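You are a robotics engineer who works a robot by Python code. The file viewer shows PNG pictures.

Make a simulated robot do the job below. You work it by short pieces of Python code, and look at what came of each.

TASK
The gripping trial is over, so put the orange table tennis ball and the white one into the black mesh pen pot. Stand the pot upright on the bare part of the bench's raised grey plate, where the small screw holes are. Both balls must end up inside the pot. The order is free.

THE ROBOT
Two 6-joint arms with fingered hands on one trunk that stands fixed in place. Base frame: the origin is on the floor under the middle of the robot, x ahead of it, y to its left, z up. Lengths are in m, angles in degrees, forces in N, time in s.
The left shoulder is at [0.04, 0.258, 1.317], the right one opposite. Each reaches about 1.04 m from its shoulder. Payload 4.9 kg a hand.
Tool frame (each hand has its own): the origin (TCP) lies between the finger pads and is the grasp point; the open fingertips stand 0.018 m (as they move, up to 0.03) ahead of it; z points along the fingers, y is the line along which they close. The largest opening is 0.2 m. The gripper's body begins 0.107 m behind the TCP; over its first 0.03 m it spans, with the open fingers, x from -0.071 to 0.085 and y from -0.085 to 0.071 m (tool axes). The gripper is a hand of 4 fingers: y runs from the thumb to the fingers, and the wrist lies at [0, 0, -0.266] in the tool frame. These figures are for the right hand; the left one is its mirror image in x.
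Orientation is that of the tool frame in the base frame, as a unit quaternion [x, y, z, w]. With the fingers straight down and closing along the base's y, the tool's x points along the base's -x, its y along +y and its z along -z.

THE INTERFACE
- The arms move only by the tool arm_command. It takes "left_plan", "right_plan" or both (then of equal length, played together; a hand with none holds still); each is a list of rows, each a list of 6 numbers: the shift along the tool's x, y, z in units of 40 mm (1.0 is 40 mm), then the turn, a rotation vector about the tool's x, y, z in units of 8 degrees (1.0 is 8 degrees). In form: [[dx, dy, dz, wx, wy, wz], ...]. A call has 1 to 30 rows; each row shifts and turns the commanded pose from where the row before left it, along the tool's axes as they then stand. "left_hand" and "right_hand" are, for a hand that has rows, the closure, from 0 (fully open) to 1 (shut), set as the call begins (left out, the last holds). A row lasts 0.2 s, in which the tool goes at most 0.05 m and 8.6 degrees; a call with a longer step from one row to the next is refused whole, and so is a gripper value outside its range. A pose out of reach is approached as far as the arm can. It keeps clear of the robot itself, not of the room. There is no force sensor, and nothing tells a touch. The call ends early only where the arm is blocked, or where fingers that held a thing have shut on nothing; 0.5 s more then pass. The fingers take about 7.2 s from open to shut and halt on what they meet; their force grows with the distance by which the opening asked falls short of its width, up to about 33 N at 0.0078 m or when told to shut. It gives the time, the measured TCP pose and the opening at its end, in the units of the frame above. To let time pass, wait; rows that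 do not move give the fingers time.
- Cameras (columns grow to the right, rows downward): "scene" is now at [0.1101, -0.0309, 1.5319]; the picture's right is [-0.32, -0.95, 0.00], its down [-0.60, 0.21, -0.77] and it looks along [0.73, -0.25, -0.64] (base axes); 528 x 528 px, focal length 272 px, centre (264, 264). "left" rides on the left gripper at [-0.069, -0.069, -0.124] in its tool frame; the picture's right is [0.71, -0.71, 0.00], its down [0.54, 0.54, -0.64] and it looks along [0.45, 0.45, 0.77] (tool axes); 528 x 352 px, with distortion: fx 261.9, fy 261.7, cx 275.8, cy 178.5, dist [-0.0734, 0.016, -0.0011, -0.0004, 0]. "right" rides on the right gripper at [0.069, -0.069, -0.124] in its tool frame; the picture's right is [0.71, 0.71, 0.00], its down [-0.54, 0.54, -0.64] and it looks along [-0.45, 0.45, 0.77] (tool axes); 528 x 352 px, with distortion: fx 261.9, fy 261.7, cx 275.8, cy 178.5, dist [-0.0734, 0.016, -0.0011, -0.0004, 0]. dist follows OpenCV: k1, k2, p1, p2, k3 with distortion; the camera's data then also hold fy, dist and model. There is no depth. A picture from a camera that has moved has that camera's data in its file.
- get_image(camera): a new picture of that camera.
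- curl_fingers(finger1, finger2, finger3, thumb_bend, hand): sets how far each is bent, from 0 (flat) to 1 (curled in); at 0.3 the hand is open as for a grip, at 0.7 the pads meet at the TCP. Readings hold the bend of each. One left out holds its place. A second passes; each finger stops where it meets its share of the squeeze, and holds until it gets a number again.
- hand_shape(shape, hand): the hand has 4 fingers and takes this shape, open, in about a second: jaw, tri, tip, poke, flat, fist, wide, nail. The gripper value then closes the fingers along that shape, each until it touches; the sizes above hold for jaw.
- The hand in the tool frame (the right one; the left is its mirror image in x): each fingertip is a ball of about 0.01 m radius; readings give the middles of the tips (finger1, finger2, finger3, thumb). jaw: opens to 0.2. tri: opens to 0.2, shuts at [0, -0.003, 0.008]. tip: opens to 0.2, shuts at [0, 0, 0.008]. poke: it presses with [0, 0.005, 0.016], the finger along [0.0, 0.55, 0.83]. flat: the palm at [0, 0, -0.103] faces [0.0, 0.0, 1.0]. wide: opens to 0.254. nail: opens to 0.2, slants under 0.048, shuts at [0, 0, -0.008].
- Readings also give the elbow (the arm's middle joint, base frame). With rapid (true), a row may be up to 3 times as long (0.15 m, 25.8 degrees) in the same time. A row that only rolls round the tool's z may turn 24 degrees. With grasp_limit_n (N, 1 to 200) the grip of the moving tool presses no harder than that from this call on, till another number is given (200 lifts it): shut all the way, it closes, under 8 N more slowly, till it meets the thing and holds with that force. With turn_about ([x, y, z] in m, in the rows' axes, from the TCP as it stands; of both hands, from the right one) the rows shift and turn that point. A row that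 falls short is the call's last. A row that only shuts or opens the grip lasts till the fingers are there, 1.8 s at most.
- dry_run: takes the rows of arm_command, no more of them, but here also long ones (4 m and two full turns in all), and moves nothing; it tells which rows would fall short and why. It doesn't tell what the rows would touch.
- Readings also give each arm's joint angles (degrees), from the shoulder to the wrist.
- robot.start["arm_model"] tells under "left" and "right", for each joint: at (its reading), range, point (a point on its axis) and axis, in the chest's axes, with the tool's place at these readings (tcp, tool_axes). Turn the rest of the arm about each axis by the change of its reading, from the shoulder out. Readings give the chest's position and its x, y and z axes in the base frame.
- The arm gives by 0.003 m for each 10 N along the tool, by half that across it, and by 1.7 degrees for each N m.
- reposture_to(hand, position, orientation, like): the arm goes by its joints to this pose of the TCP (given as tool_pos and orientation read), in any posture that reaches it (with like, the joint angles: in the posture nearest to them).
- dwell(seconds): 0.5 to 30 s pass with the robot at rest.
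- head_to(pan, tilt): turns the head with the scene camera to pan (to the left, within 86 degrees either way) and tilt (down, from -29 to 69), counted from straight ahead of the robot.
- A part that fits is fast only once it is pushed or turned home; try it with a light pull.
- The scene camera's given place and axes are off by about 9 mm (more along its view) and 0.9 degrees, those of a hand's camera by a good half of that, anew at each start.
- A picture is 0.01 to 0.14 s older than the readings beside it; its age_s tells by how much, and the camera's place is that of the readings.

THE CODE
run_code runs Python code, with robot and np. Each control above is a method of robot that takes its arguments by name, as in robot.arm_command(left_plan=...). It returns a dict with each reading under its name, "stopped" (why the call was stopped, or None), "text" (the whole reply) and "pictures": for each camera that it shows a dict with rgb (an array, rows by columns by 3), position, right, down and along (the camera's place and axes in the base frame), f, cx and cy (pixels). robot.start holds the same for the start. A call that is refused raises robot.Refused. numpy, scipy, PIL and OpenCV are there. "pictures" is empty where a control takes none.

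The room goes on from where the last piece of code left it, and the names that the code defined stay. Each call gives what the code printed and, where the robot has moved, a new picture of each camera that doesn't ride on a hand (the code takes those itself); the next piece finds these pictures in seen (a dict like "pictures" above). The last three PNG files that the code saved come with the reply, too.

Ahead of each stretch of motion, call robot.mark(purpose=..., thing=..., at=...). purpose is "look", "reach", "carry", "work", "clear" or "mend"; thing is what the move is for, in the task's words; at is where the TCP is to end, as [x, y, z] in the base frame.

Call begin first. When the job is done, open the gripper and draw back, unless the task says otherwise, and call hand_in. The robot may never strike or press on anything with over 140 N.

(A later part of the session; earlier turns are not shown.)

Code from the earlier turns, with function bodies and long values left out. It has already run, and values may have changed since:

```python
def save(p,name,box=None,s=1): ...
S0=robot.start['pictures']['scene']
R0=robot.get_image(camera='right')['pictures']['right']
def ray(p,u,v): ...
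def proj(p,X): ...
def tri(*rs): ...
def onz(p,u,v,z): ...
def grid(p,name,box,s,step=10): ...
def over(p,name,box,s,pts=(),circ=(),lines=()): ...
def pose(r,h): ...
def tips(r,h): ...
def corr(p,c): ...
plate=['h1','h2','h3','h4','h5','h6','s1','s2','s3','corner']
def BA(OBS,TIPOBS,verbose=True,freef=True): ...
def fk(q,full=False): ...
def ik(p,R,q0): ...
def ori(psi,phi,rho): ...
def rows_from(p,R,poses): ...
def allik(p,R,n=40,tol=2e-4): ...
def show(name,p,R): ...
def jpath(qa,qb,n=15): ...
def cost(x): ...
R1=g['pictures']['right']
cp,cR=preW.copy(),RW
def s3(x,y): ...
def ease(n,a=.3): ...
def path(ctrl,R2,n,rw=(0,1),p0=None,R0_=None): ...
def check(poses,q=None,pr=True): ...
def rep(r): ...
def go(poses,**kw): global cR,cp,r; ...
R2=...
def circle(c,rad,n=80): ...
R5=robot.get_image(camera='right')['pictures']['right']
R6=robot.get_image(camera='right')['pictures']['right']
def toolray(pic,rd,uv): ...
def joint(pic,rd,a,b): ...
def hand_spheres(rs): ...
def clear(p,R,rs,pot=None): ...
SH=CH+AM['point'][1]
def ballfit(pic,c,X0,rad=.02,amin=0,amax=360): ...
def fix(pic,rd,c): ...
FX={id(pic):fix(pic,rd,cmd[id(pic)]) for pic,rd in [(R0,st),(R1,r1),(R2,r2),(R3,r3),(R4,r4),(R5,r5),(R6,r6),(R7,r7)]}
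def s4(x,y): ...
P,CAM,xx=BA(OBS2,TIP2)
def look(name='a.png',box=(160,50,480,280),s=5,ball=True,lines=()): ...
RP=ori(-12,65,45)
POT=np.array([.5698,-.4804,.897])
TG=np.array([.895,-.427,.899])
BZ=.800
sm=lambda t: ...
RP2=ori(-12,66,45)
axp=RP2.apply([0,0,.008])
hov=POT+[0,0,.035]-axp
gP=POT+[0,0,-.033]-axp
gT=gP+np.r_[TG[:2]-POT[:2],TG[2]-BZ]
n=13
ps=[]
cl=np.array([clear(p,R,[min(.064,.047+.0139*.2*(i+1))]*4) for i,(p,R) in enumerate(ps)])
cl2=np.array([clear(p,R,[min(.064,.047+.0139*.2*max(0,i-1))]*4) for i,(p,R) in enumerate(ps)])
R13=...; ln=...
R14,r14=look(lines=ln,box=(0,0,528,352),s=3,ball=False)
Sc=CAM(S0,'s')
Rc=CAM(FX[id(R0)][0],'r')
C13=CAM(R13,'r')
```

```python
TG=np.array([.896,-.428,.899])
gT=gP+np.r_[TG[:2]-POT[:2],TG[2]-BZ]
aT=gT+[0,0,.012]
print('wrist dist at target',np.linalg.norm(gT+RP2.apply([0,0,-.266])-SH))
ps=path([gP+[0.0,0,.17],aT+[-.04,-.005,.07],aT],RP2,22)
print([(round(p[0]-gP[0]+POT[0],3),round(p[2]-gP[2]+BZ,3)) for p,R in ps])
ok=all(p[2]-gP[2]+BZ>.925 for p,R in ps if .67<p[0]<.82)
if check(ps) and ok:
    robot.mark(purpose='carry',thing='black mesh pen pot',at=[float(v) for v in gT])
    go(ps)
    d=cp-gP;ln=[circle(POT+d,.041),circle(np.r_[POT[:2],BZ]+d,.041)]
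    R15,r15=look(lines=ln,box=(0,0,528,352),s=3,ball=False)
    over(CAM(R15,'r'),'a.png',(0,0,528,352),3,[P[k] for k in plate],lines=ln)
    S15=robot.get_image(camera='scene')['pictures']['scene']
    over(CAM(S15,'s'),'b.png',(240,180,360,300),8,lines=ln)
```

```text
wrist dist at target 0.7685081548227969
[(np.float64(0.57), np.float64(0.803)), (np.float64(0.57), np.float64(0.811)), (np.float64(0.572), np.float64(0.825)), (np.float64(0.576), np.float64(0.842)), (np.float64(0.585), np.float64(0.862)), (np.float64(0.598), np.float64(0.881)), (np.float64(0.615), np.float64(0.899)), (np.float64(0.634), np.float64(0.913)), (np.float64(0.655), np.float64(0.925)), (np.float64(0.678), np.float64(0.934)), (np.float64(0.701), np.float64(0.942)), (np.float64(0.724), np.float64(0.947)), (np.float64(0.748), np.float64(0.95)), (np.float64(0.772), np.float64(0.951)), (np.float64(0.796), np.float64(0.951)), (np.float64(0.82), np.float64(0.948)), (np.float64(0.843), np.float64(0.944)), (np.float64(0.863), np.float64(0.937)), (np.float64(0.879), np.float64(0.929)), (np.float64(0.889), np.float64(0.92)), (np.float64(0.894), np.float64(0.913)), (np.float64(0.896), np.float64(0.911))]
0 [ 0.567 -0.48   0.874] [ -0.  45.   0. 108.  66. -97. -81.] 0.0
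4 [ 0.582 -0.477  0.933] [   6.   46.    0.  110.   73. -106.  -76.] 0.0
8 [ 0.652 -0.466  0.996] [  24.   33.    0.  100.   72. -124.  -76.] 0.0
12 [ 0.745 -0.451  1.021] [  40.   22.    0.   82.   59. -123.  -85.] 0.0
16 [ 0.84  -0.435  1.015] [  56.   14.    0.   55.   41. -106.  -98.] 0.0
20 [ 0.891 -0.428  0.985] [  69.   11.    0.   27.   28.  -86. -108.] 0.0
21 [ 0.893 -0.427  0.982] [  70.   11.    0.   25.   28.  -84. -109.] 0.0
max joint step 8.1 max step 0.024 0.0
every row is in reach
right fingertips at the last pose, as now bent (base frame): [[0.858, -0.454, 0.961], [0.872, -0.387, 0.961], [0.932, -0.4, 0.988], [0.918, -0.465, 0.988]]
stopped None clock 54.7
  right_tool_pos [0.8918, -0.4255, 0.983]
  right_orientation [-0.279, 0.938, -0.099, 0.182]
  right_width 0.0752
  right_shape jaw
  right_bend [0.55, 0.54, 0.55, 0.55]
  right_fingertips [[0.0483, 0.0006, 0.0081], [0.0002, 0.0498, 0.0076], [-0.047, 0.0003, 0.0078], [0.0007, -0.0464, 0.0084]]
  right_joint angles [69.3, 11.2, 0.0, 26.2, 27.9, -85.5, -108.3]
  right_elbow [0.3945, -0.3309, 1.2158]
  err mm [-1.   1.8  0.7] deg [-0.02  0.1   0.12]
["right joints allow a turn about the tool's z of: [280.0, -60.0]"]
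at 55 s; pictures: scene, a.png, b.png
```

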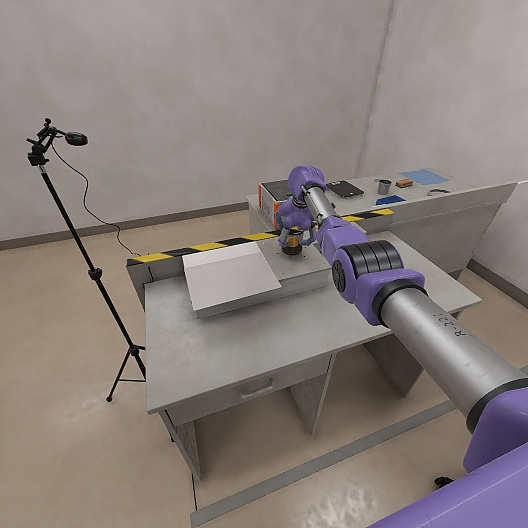

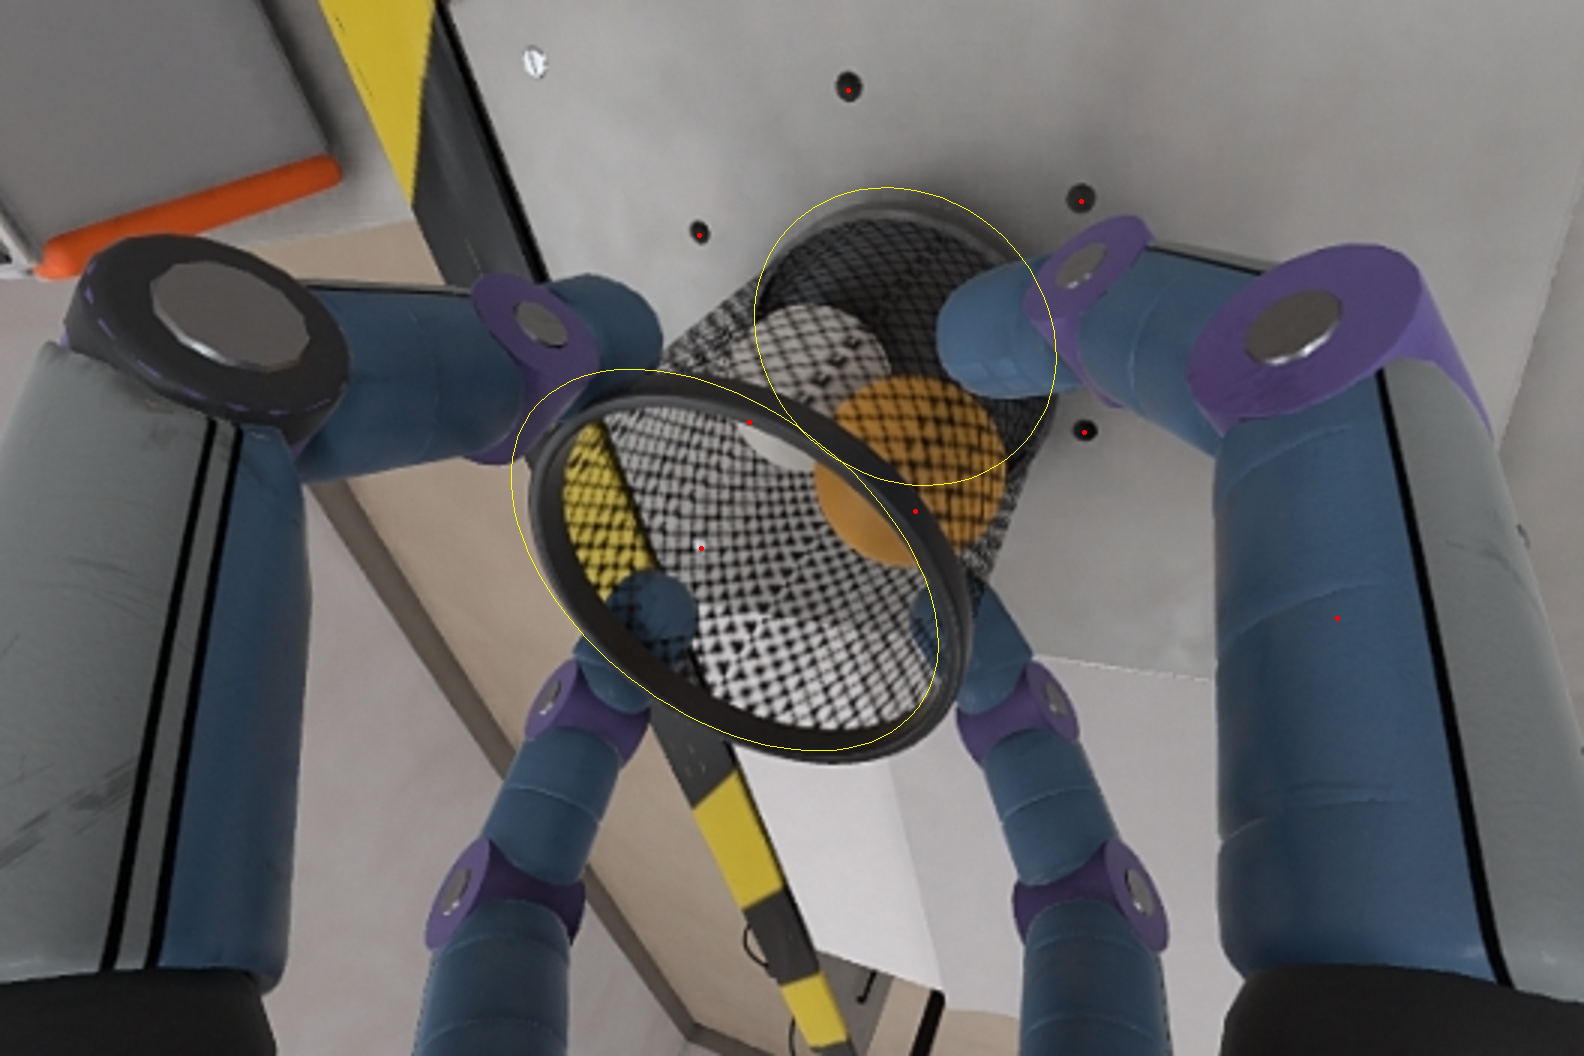

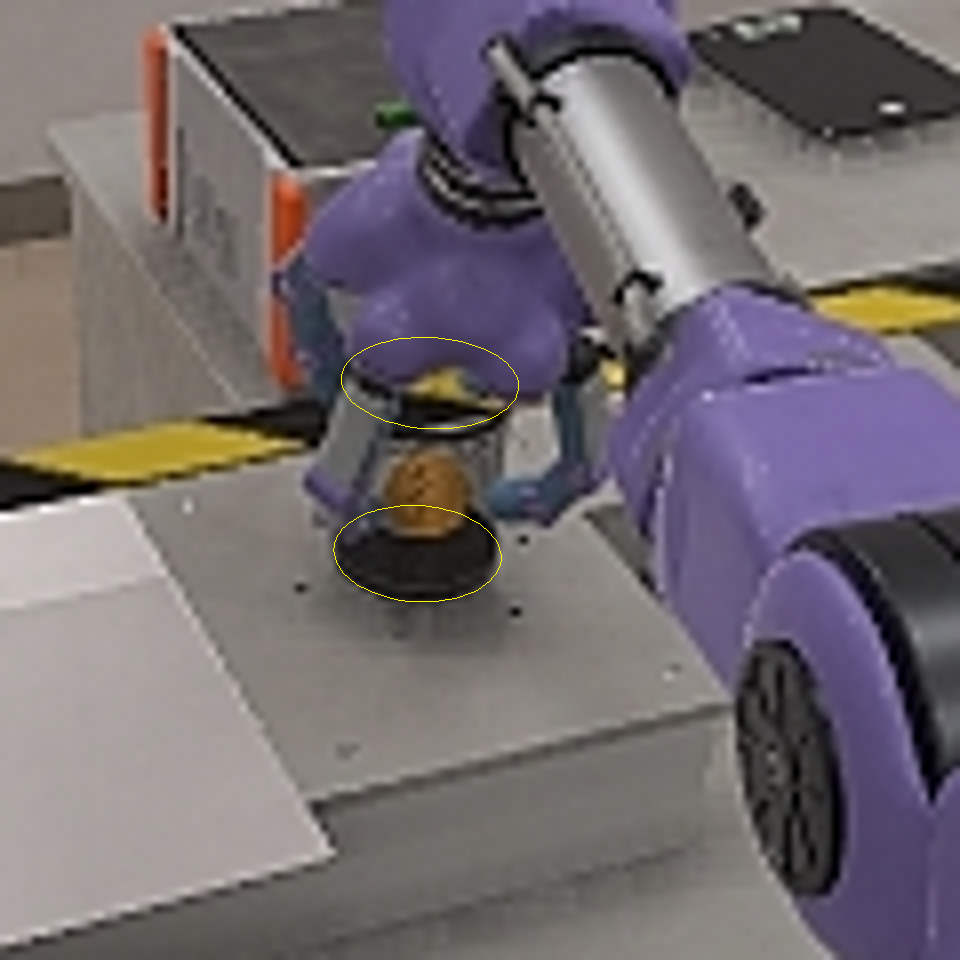

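```python
ps=path([gT+[0,0,-.0005]],RP2,4)
if check(ps,pr=False):
    go(ps)
    d=cp-gP;ln=[circle(POT+d,.041),circle(np.r_[POT[:2],BZ]+d,.041)]
    R16,r16=look(lines=ln,box=(0,0,528,352),s=3,ball=False)
    over(CAM(R16,'r'),'a.png',(0,0,528,352),3,[P[k] for k in plate],lines=ln)
    S16=robot.get_image(camera='scene')['pictures']['scene']
    over(CAM(S16,'s'),'b.png',(240,180,360,300),8,lines=ln)
```

```text
max joint step 1.7 max step 0.004 0.0
every row is in reach
right fingertips at the last pose, as now bent (base frame): [[0.858, -0.453, 0.948], [0.872, -0.386, 0.948], [0.932, -0.4, 0.976], [0.918, -0.465, 0.976]]
stopped None clock 55.9
  right_tool_pos [0.8929, -0.4266, 0.97]
  right_orientation [-0.278, 0.938, -0.1, 0.183]
  right_width 0.0752
  right_shape jaw
  right_bend [0.55, 0.54, 0.55, 0.55]
  right_fingertips [[0.0483, 0.0006, 0.0081], [0.0002, 0.0498, 0.0076], [-0.047, 0.0003, 0.0078], [0.0007, -0.0464, 0.0084]]
  right_joint angles [69.6, 11.2, 0.0, 23.9, 26.9, -82.8, -109.3]
  right_elbow [0.3939, -0.3287, 1.2189]
  err mm [0.1 0.7 0.2] deg [-0.08 -0.05  0.  ]
["right joints allow a turn about the tool's z of: [280.0, -60.0]"]
at 56 s; pictures: scene, a.png, b.png
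```

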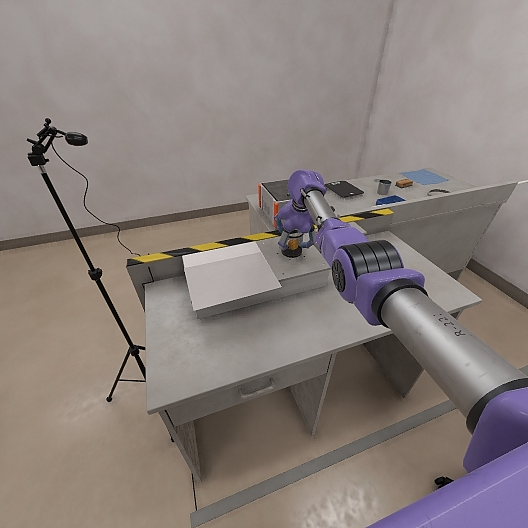

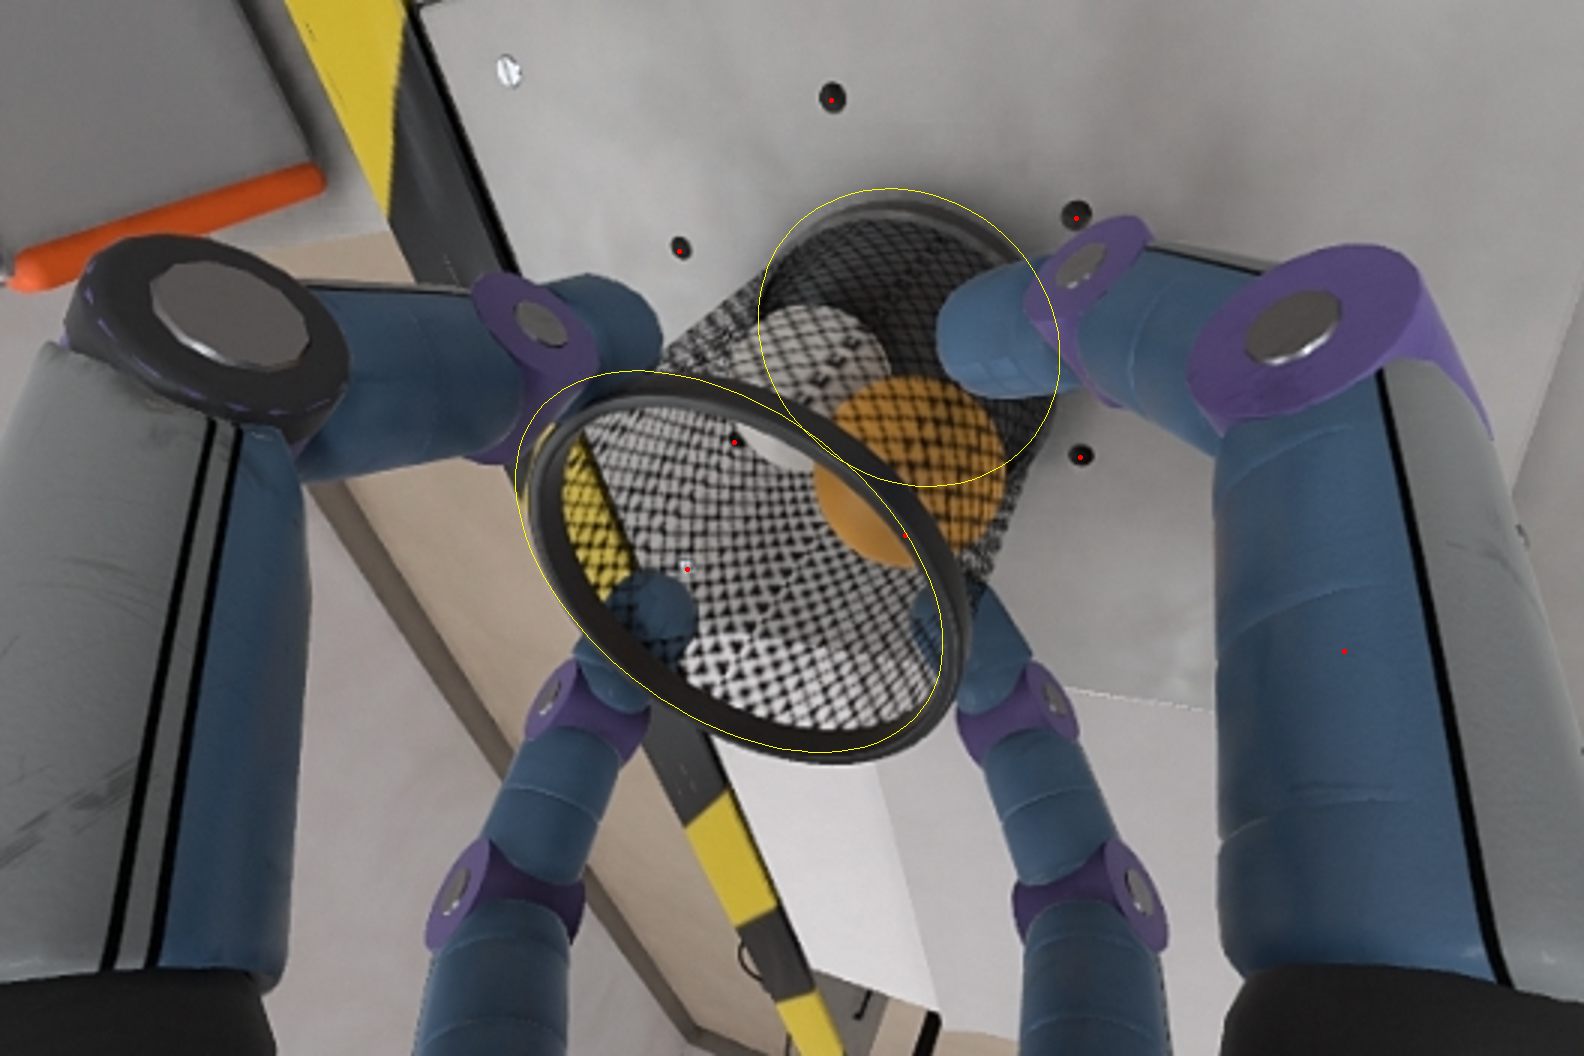

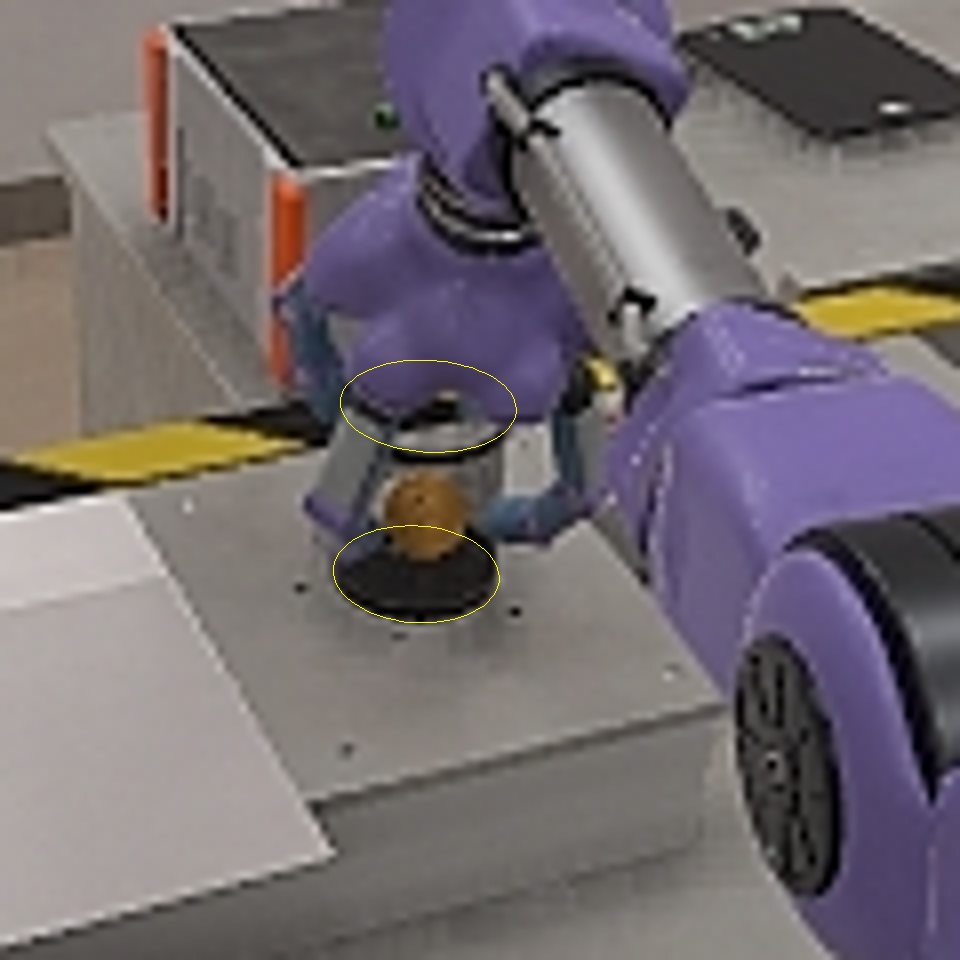

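```python
C2=CAM(FX[id(R2)][0],'r');C6=CAM(FX[id(R6)][0],'r');C1=CAM(FX[id(R1)][0],'r');C14=CAM(R14,'r')
rs=[ray(Rc,204,171.3),ray(Sc,327,284.7),ray(C2,*s3(1217,146)),ray(C6,*s3(338,285))]
print(tri(*rs));print(tri(rs[2],rs[3]))
grid(R2,'a.png',(370,30,430,90),12);grid(R6,'b.png',(85,70,145,130),12);grid(R5,'c.png',(85,70,145,130),12)
```

```text
(array([ 0.76257703, -0.52483454,  0.80524026]), [0.001201618386029426, 0.0015177845528115646, 0.0008291822912241096, 0.0011991443329139435])
(array([ 0.76315853, -0.52509323,  0.80596904]), [0.0006411561722687584, 0.0006411561722688135])
at 56 s; pictures: a.png, b.png, c.png
```

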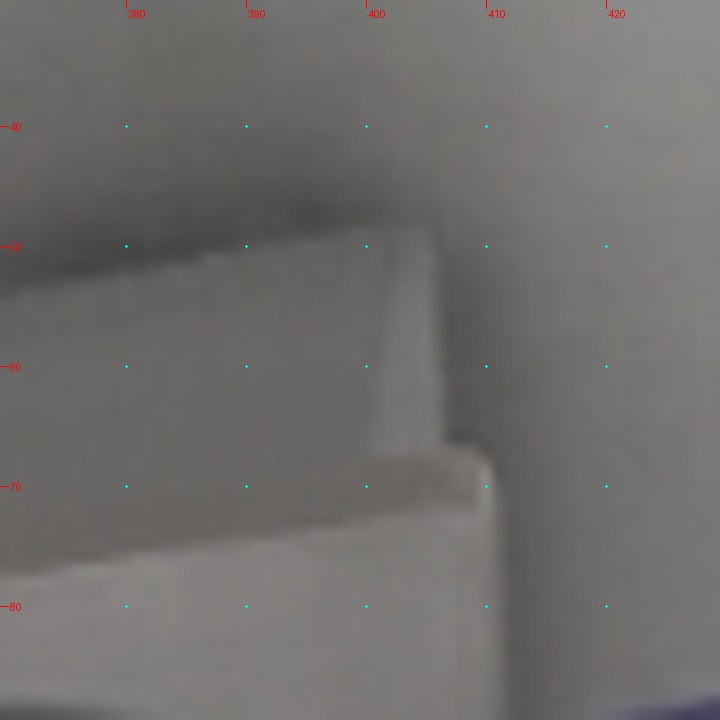

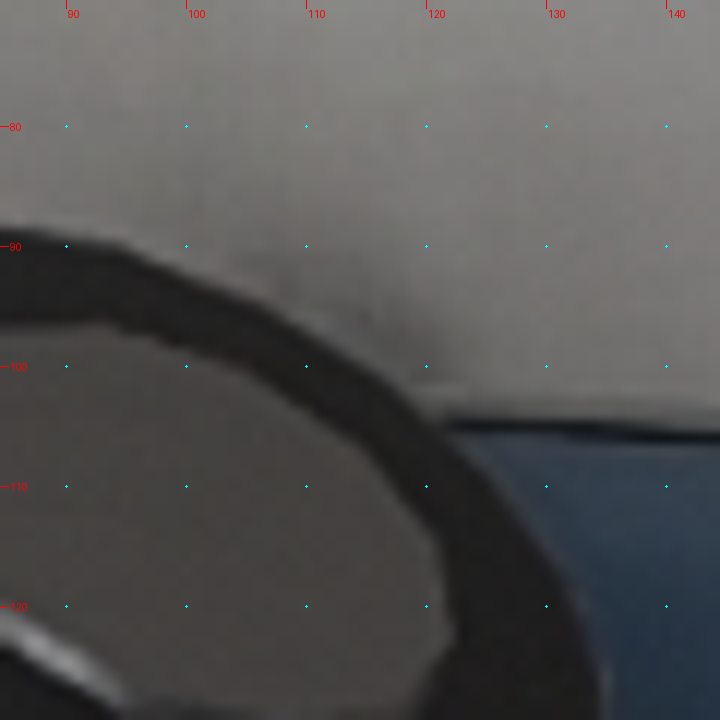

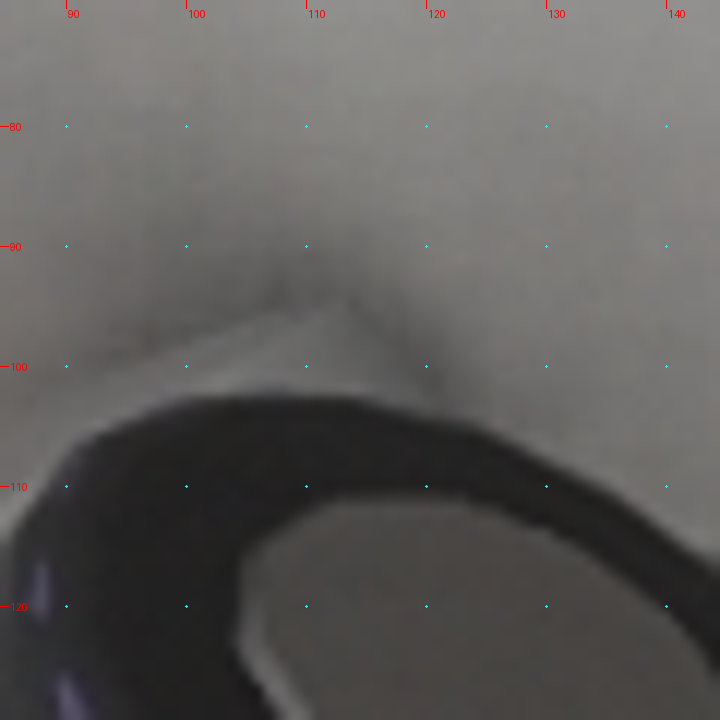

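```python
gT2=cp+[0,0,-.0025]
robot.mark(purpose='carry',thing='black mesh pen pot',at=[float(v) for v in gT2])
go(path([gT2],RP2,2))
endp=gT2+np.array([-.20,-.02,.18])
robot.mark(purpose='clear',thing='black mesh pen pot',at=[float(v) for v in endp])
go([(cp,cR)]*2,right_hand=0.45)
R17,r17=look(lines=ln,box=(0,0,528,352),s=3,ball=False)
over(CAM(R17,'r'),'a.png',(0,0,528,352),3,[P[k] for k in plate],lines=ln)
```

```text
stopped None clock 56.6
  right_tool_pos [0.8924, -0.4266, 0.9698]
  right_orientation [-0.278, 0.938, -0.1, 0.183]
  right_width 0.0753
  right_shape jaw
  right_bend [0.55, 0.54, 0.55, 0.55]
  right_fingertips [[0.0483, 0.0006, 0.0081], [0.0002, 0.0498, 0.0076], [-0.0489, 0.001, 0.0084], [0.0007, -0.0464, 0.0084]]
  right_joint angles [69.9, 11.2, 0.0, 23.2, 26.7, -82.3, -109.6]
  right_elbow [0.3946, -0.3275, 1.2222]
  err mm [-0.4  0.7  2.5] deg [-0.08 -0.05  0.  ]
["right joints allow a turn about the tool's z of: [280.0, -60.0]"]
stopped None clock 57.9
  right_tool_pos [0.8927, -0.4261, 0.9683]
  right_orientation [-0.278, 0.938, -0.1, 0.183]
  right_width 0.1102
  right_shape jaw
  right_bend [0.48, 0.48, 0.48, 0.48]
  right_fingertips [[0.0652, 0.0004, 0.0076], [-0.0007, 0.0649, 0.0088], [-0.0651, -0.0001, 0.0076], [0.0003, -0.0652, 0.0076]]
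  right_joint angles [69.6, 11.1, 0.0, 23.4, 26.6, -82.2, -109.6]
  right_elbow [0.3949, -0.3316, 1.2205]
  err mm [-0.1  1.2  1. ] deg [-0.08 -0.05  0.  ]
["right joints allow a turn about the tool's z of: [280.0, -60.0]"]
at 58 s; pictures: scene, a.png
```

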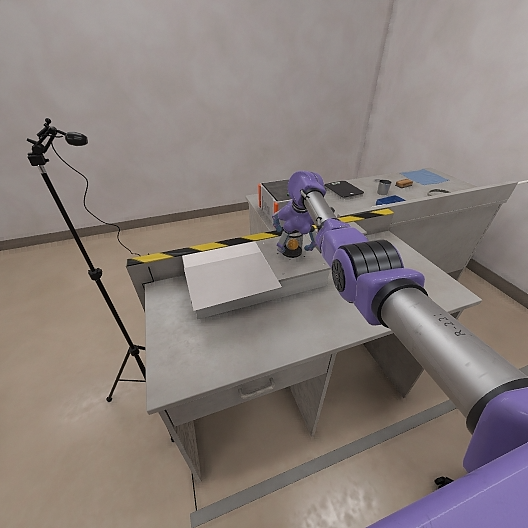

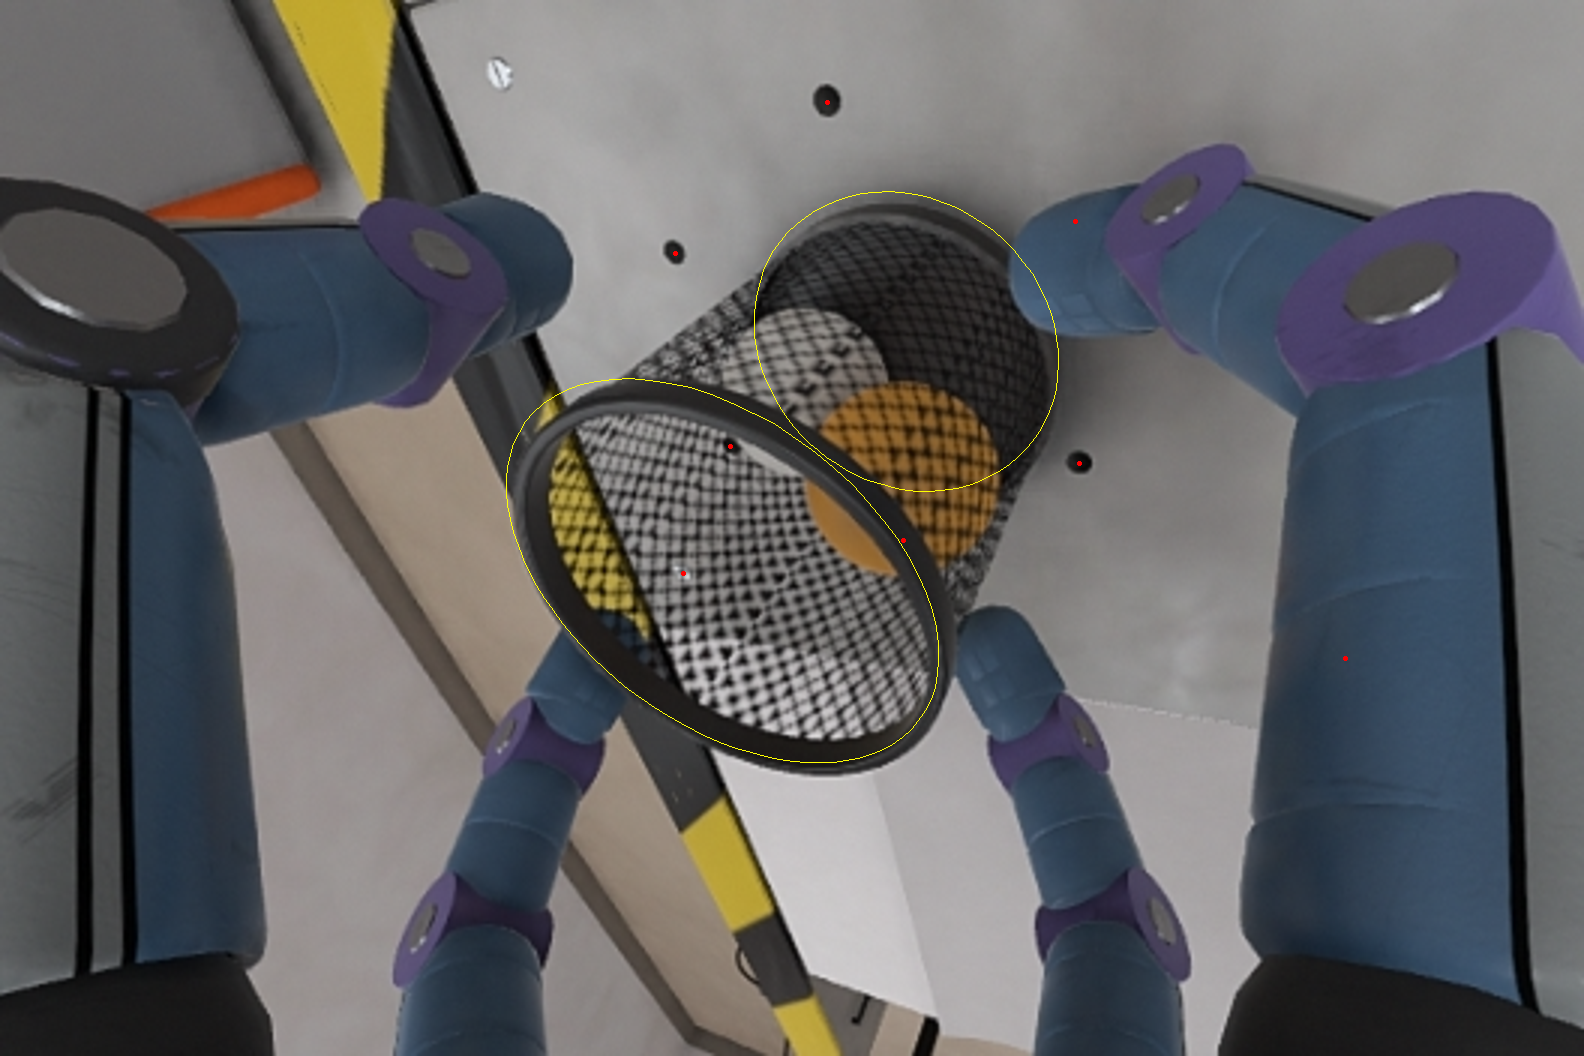

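```python
POT2=np.array([.895,-.426,.997])
endp=np.array([.68,-.50,1.11]);RE=ori(-18,58,45)
ps=path([cp+[0,0,.10],cp+[-.04,-.01,.15],endp],RE,17,rw=(.2,1))
cl=np.array([clear(p,R,[min(.11,.065+.0139*.2*i)]*4,pot=POT2) for i,(p,R) in enumerate(ps)]);print(cl[:,1])
if check(ps) and cl[:,1].min()>.008:
    robot.mark(purpose='clear',thing='black mesh pen pot',at=[float(v) for v in endp])
    go(ps,right_hand=0.0)
    ln=[circle(POT2,.041),circle(np.r_[POT2[:2],.899],.041)]
    R18,r18=look(lines=ln,box=(0,0,528,352),s=3,ball=False)
    S18=robot.get_image(camera='scene')['pictures']['scene']
    save(S18,'b.png',(160,190,400,360),5)
```

```text
[0.009  0.0118 0.0148 0.0185 0.0262 0.0424 0.0605 0.0781 0.0952 0.1121
 0.1253 0.1318 0.1395 0.1475 0.1544 0.1589 0.1603]
0 [ 0.893 -0.427  0.971] [  70.   11.    0.   23.   27.  -82. -110.] 0.0
4 [ 0.881 -0.431  1.04 ] [  68.   12.    0.   37.   34.  -98. -103.] 0.0
8 [ 0.815 -0.452  1.098] [  55.   17.    0.   67.   49. -119.  -89.] 0.0
12 [ 0.728 -0.483  1.11 ] [  42.   27.    0.   91.   64. -128.  -75.] 0.0
16 [ 0.68 -0.5   1.11] [  34.   36.    0.  100.   74. -129.  -69.] 0.0
max joint step 7.8 max step 0.023 1.4
every row is in reach
right fingertips at the last pose, as now bent (base frame): [[0.633, -0.532, 1.079], [0.661, -0.445, 1.079], [0.735, -0.469, 1.128], [0.707, -0.556, 1.128]]
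stopped None clock 61.8
  right_tool_pos [0.6808, -0.4998, 1.1117]
  right_orientation [-0.225, 0.935, -0.144, 0.235]
  right_width 0.1995
  right_shape jaw
  right_bend [0.3, 0.3, 0.3, 0.3]
  right_fingertips [[0.1103, 0.0, 0.0082], [0.0001, 0.1101, 0.0074], [-0.1095, -0.0001, 0.0081], [-0.0002, -0.11, 0.0073]]
  right_joint angles [34.0, 36.5, 0.0, 100.4, 73.9, -128.6, -69.1]
  right_elbow [0.2369, -0.4821, 1.0879]
  err mm [0.8 0.2 1.7] deg [-0.01  0.02  0.06]
["right joints allow a turn about the tool's z of: [240.0, -100.0]"]
at 62 s; pictures: scene, a.png, b.png
```

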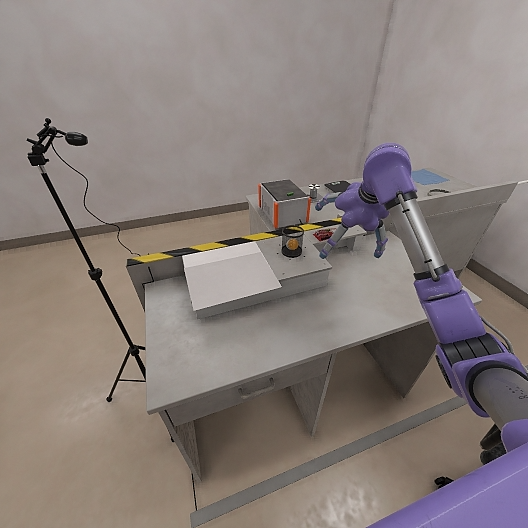

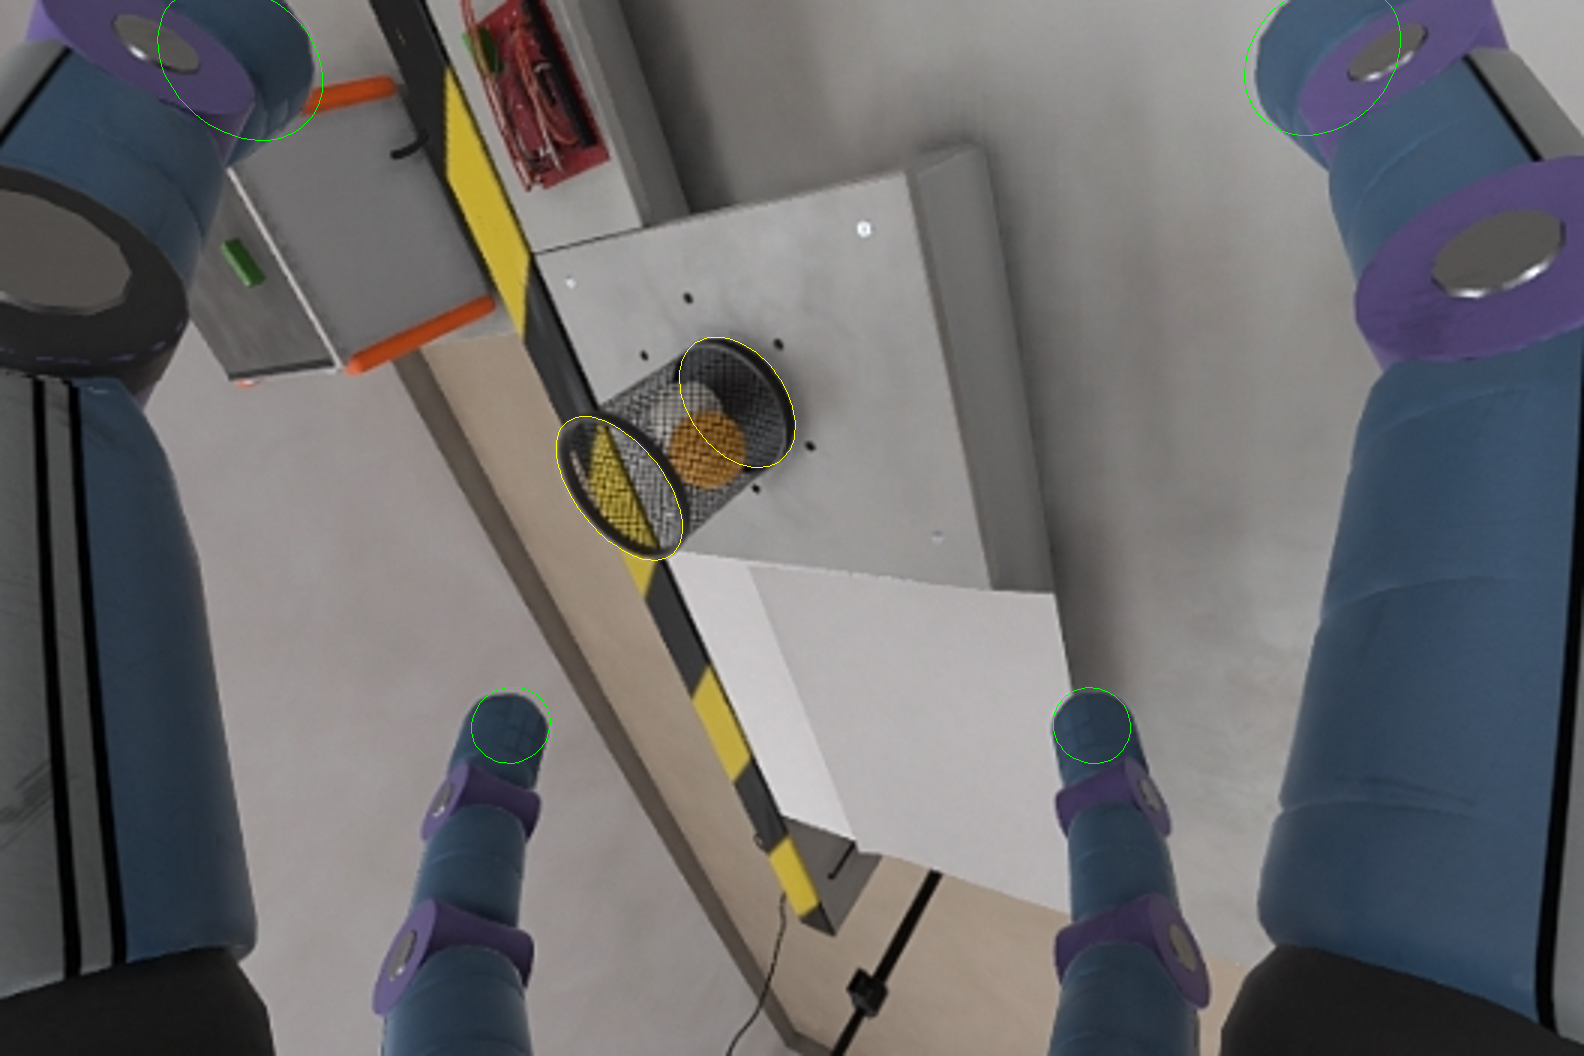

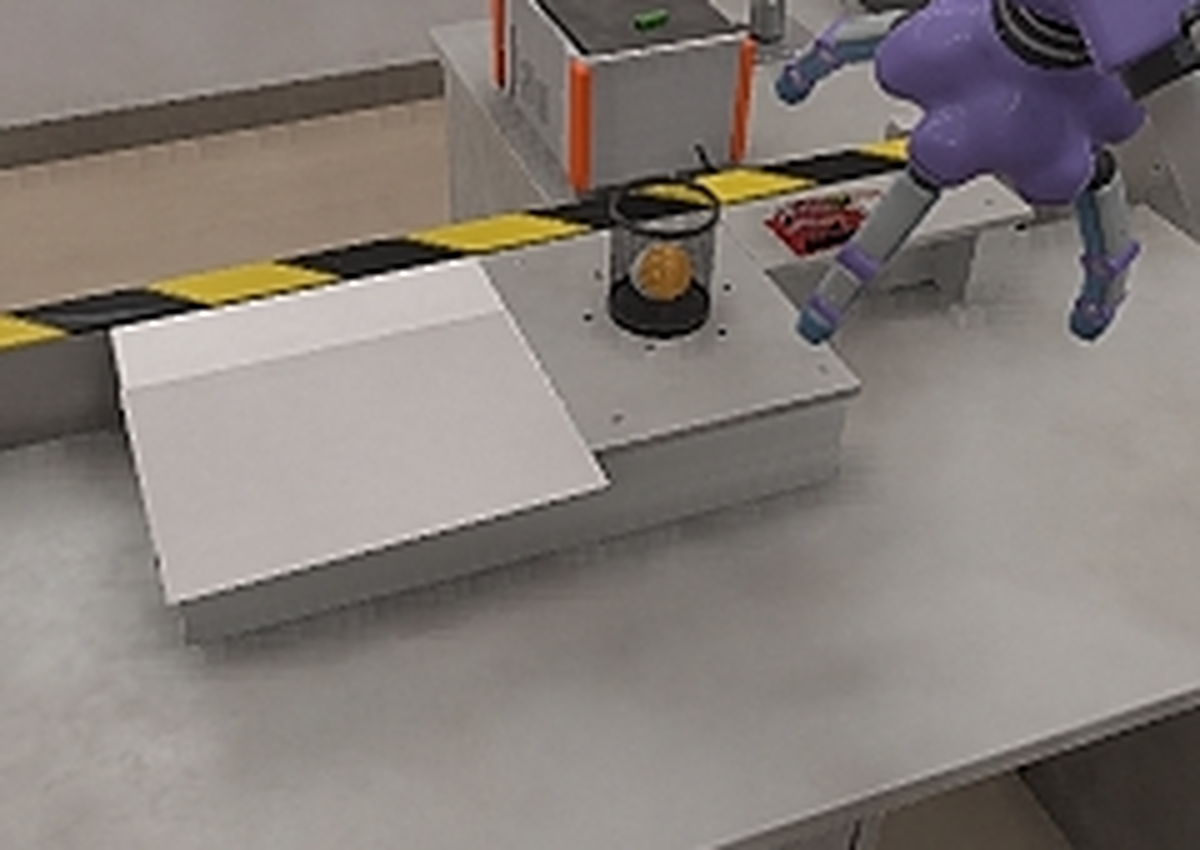

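Request:
hand_in()

```text
Handed in.
```

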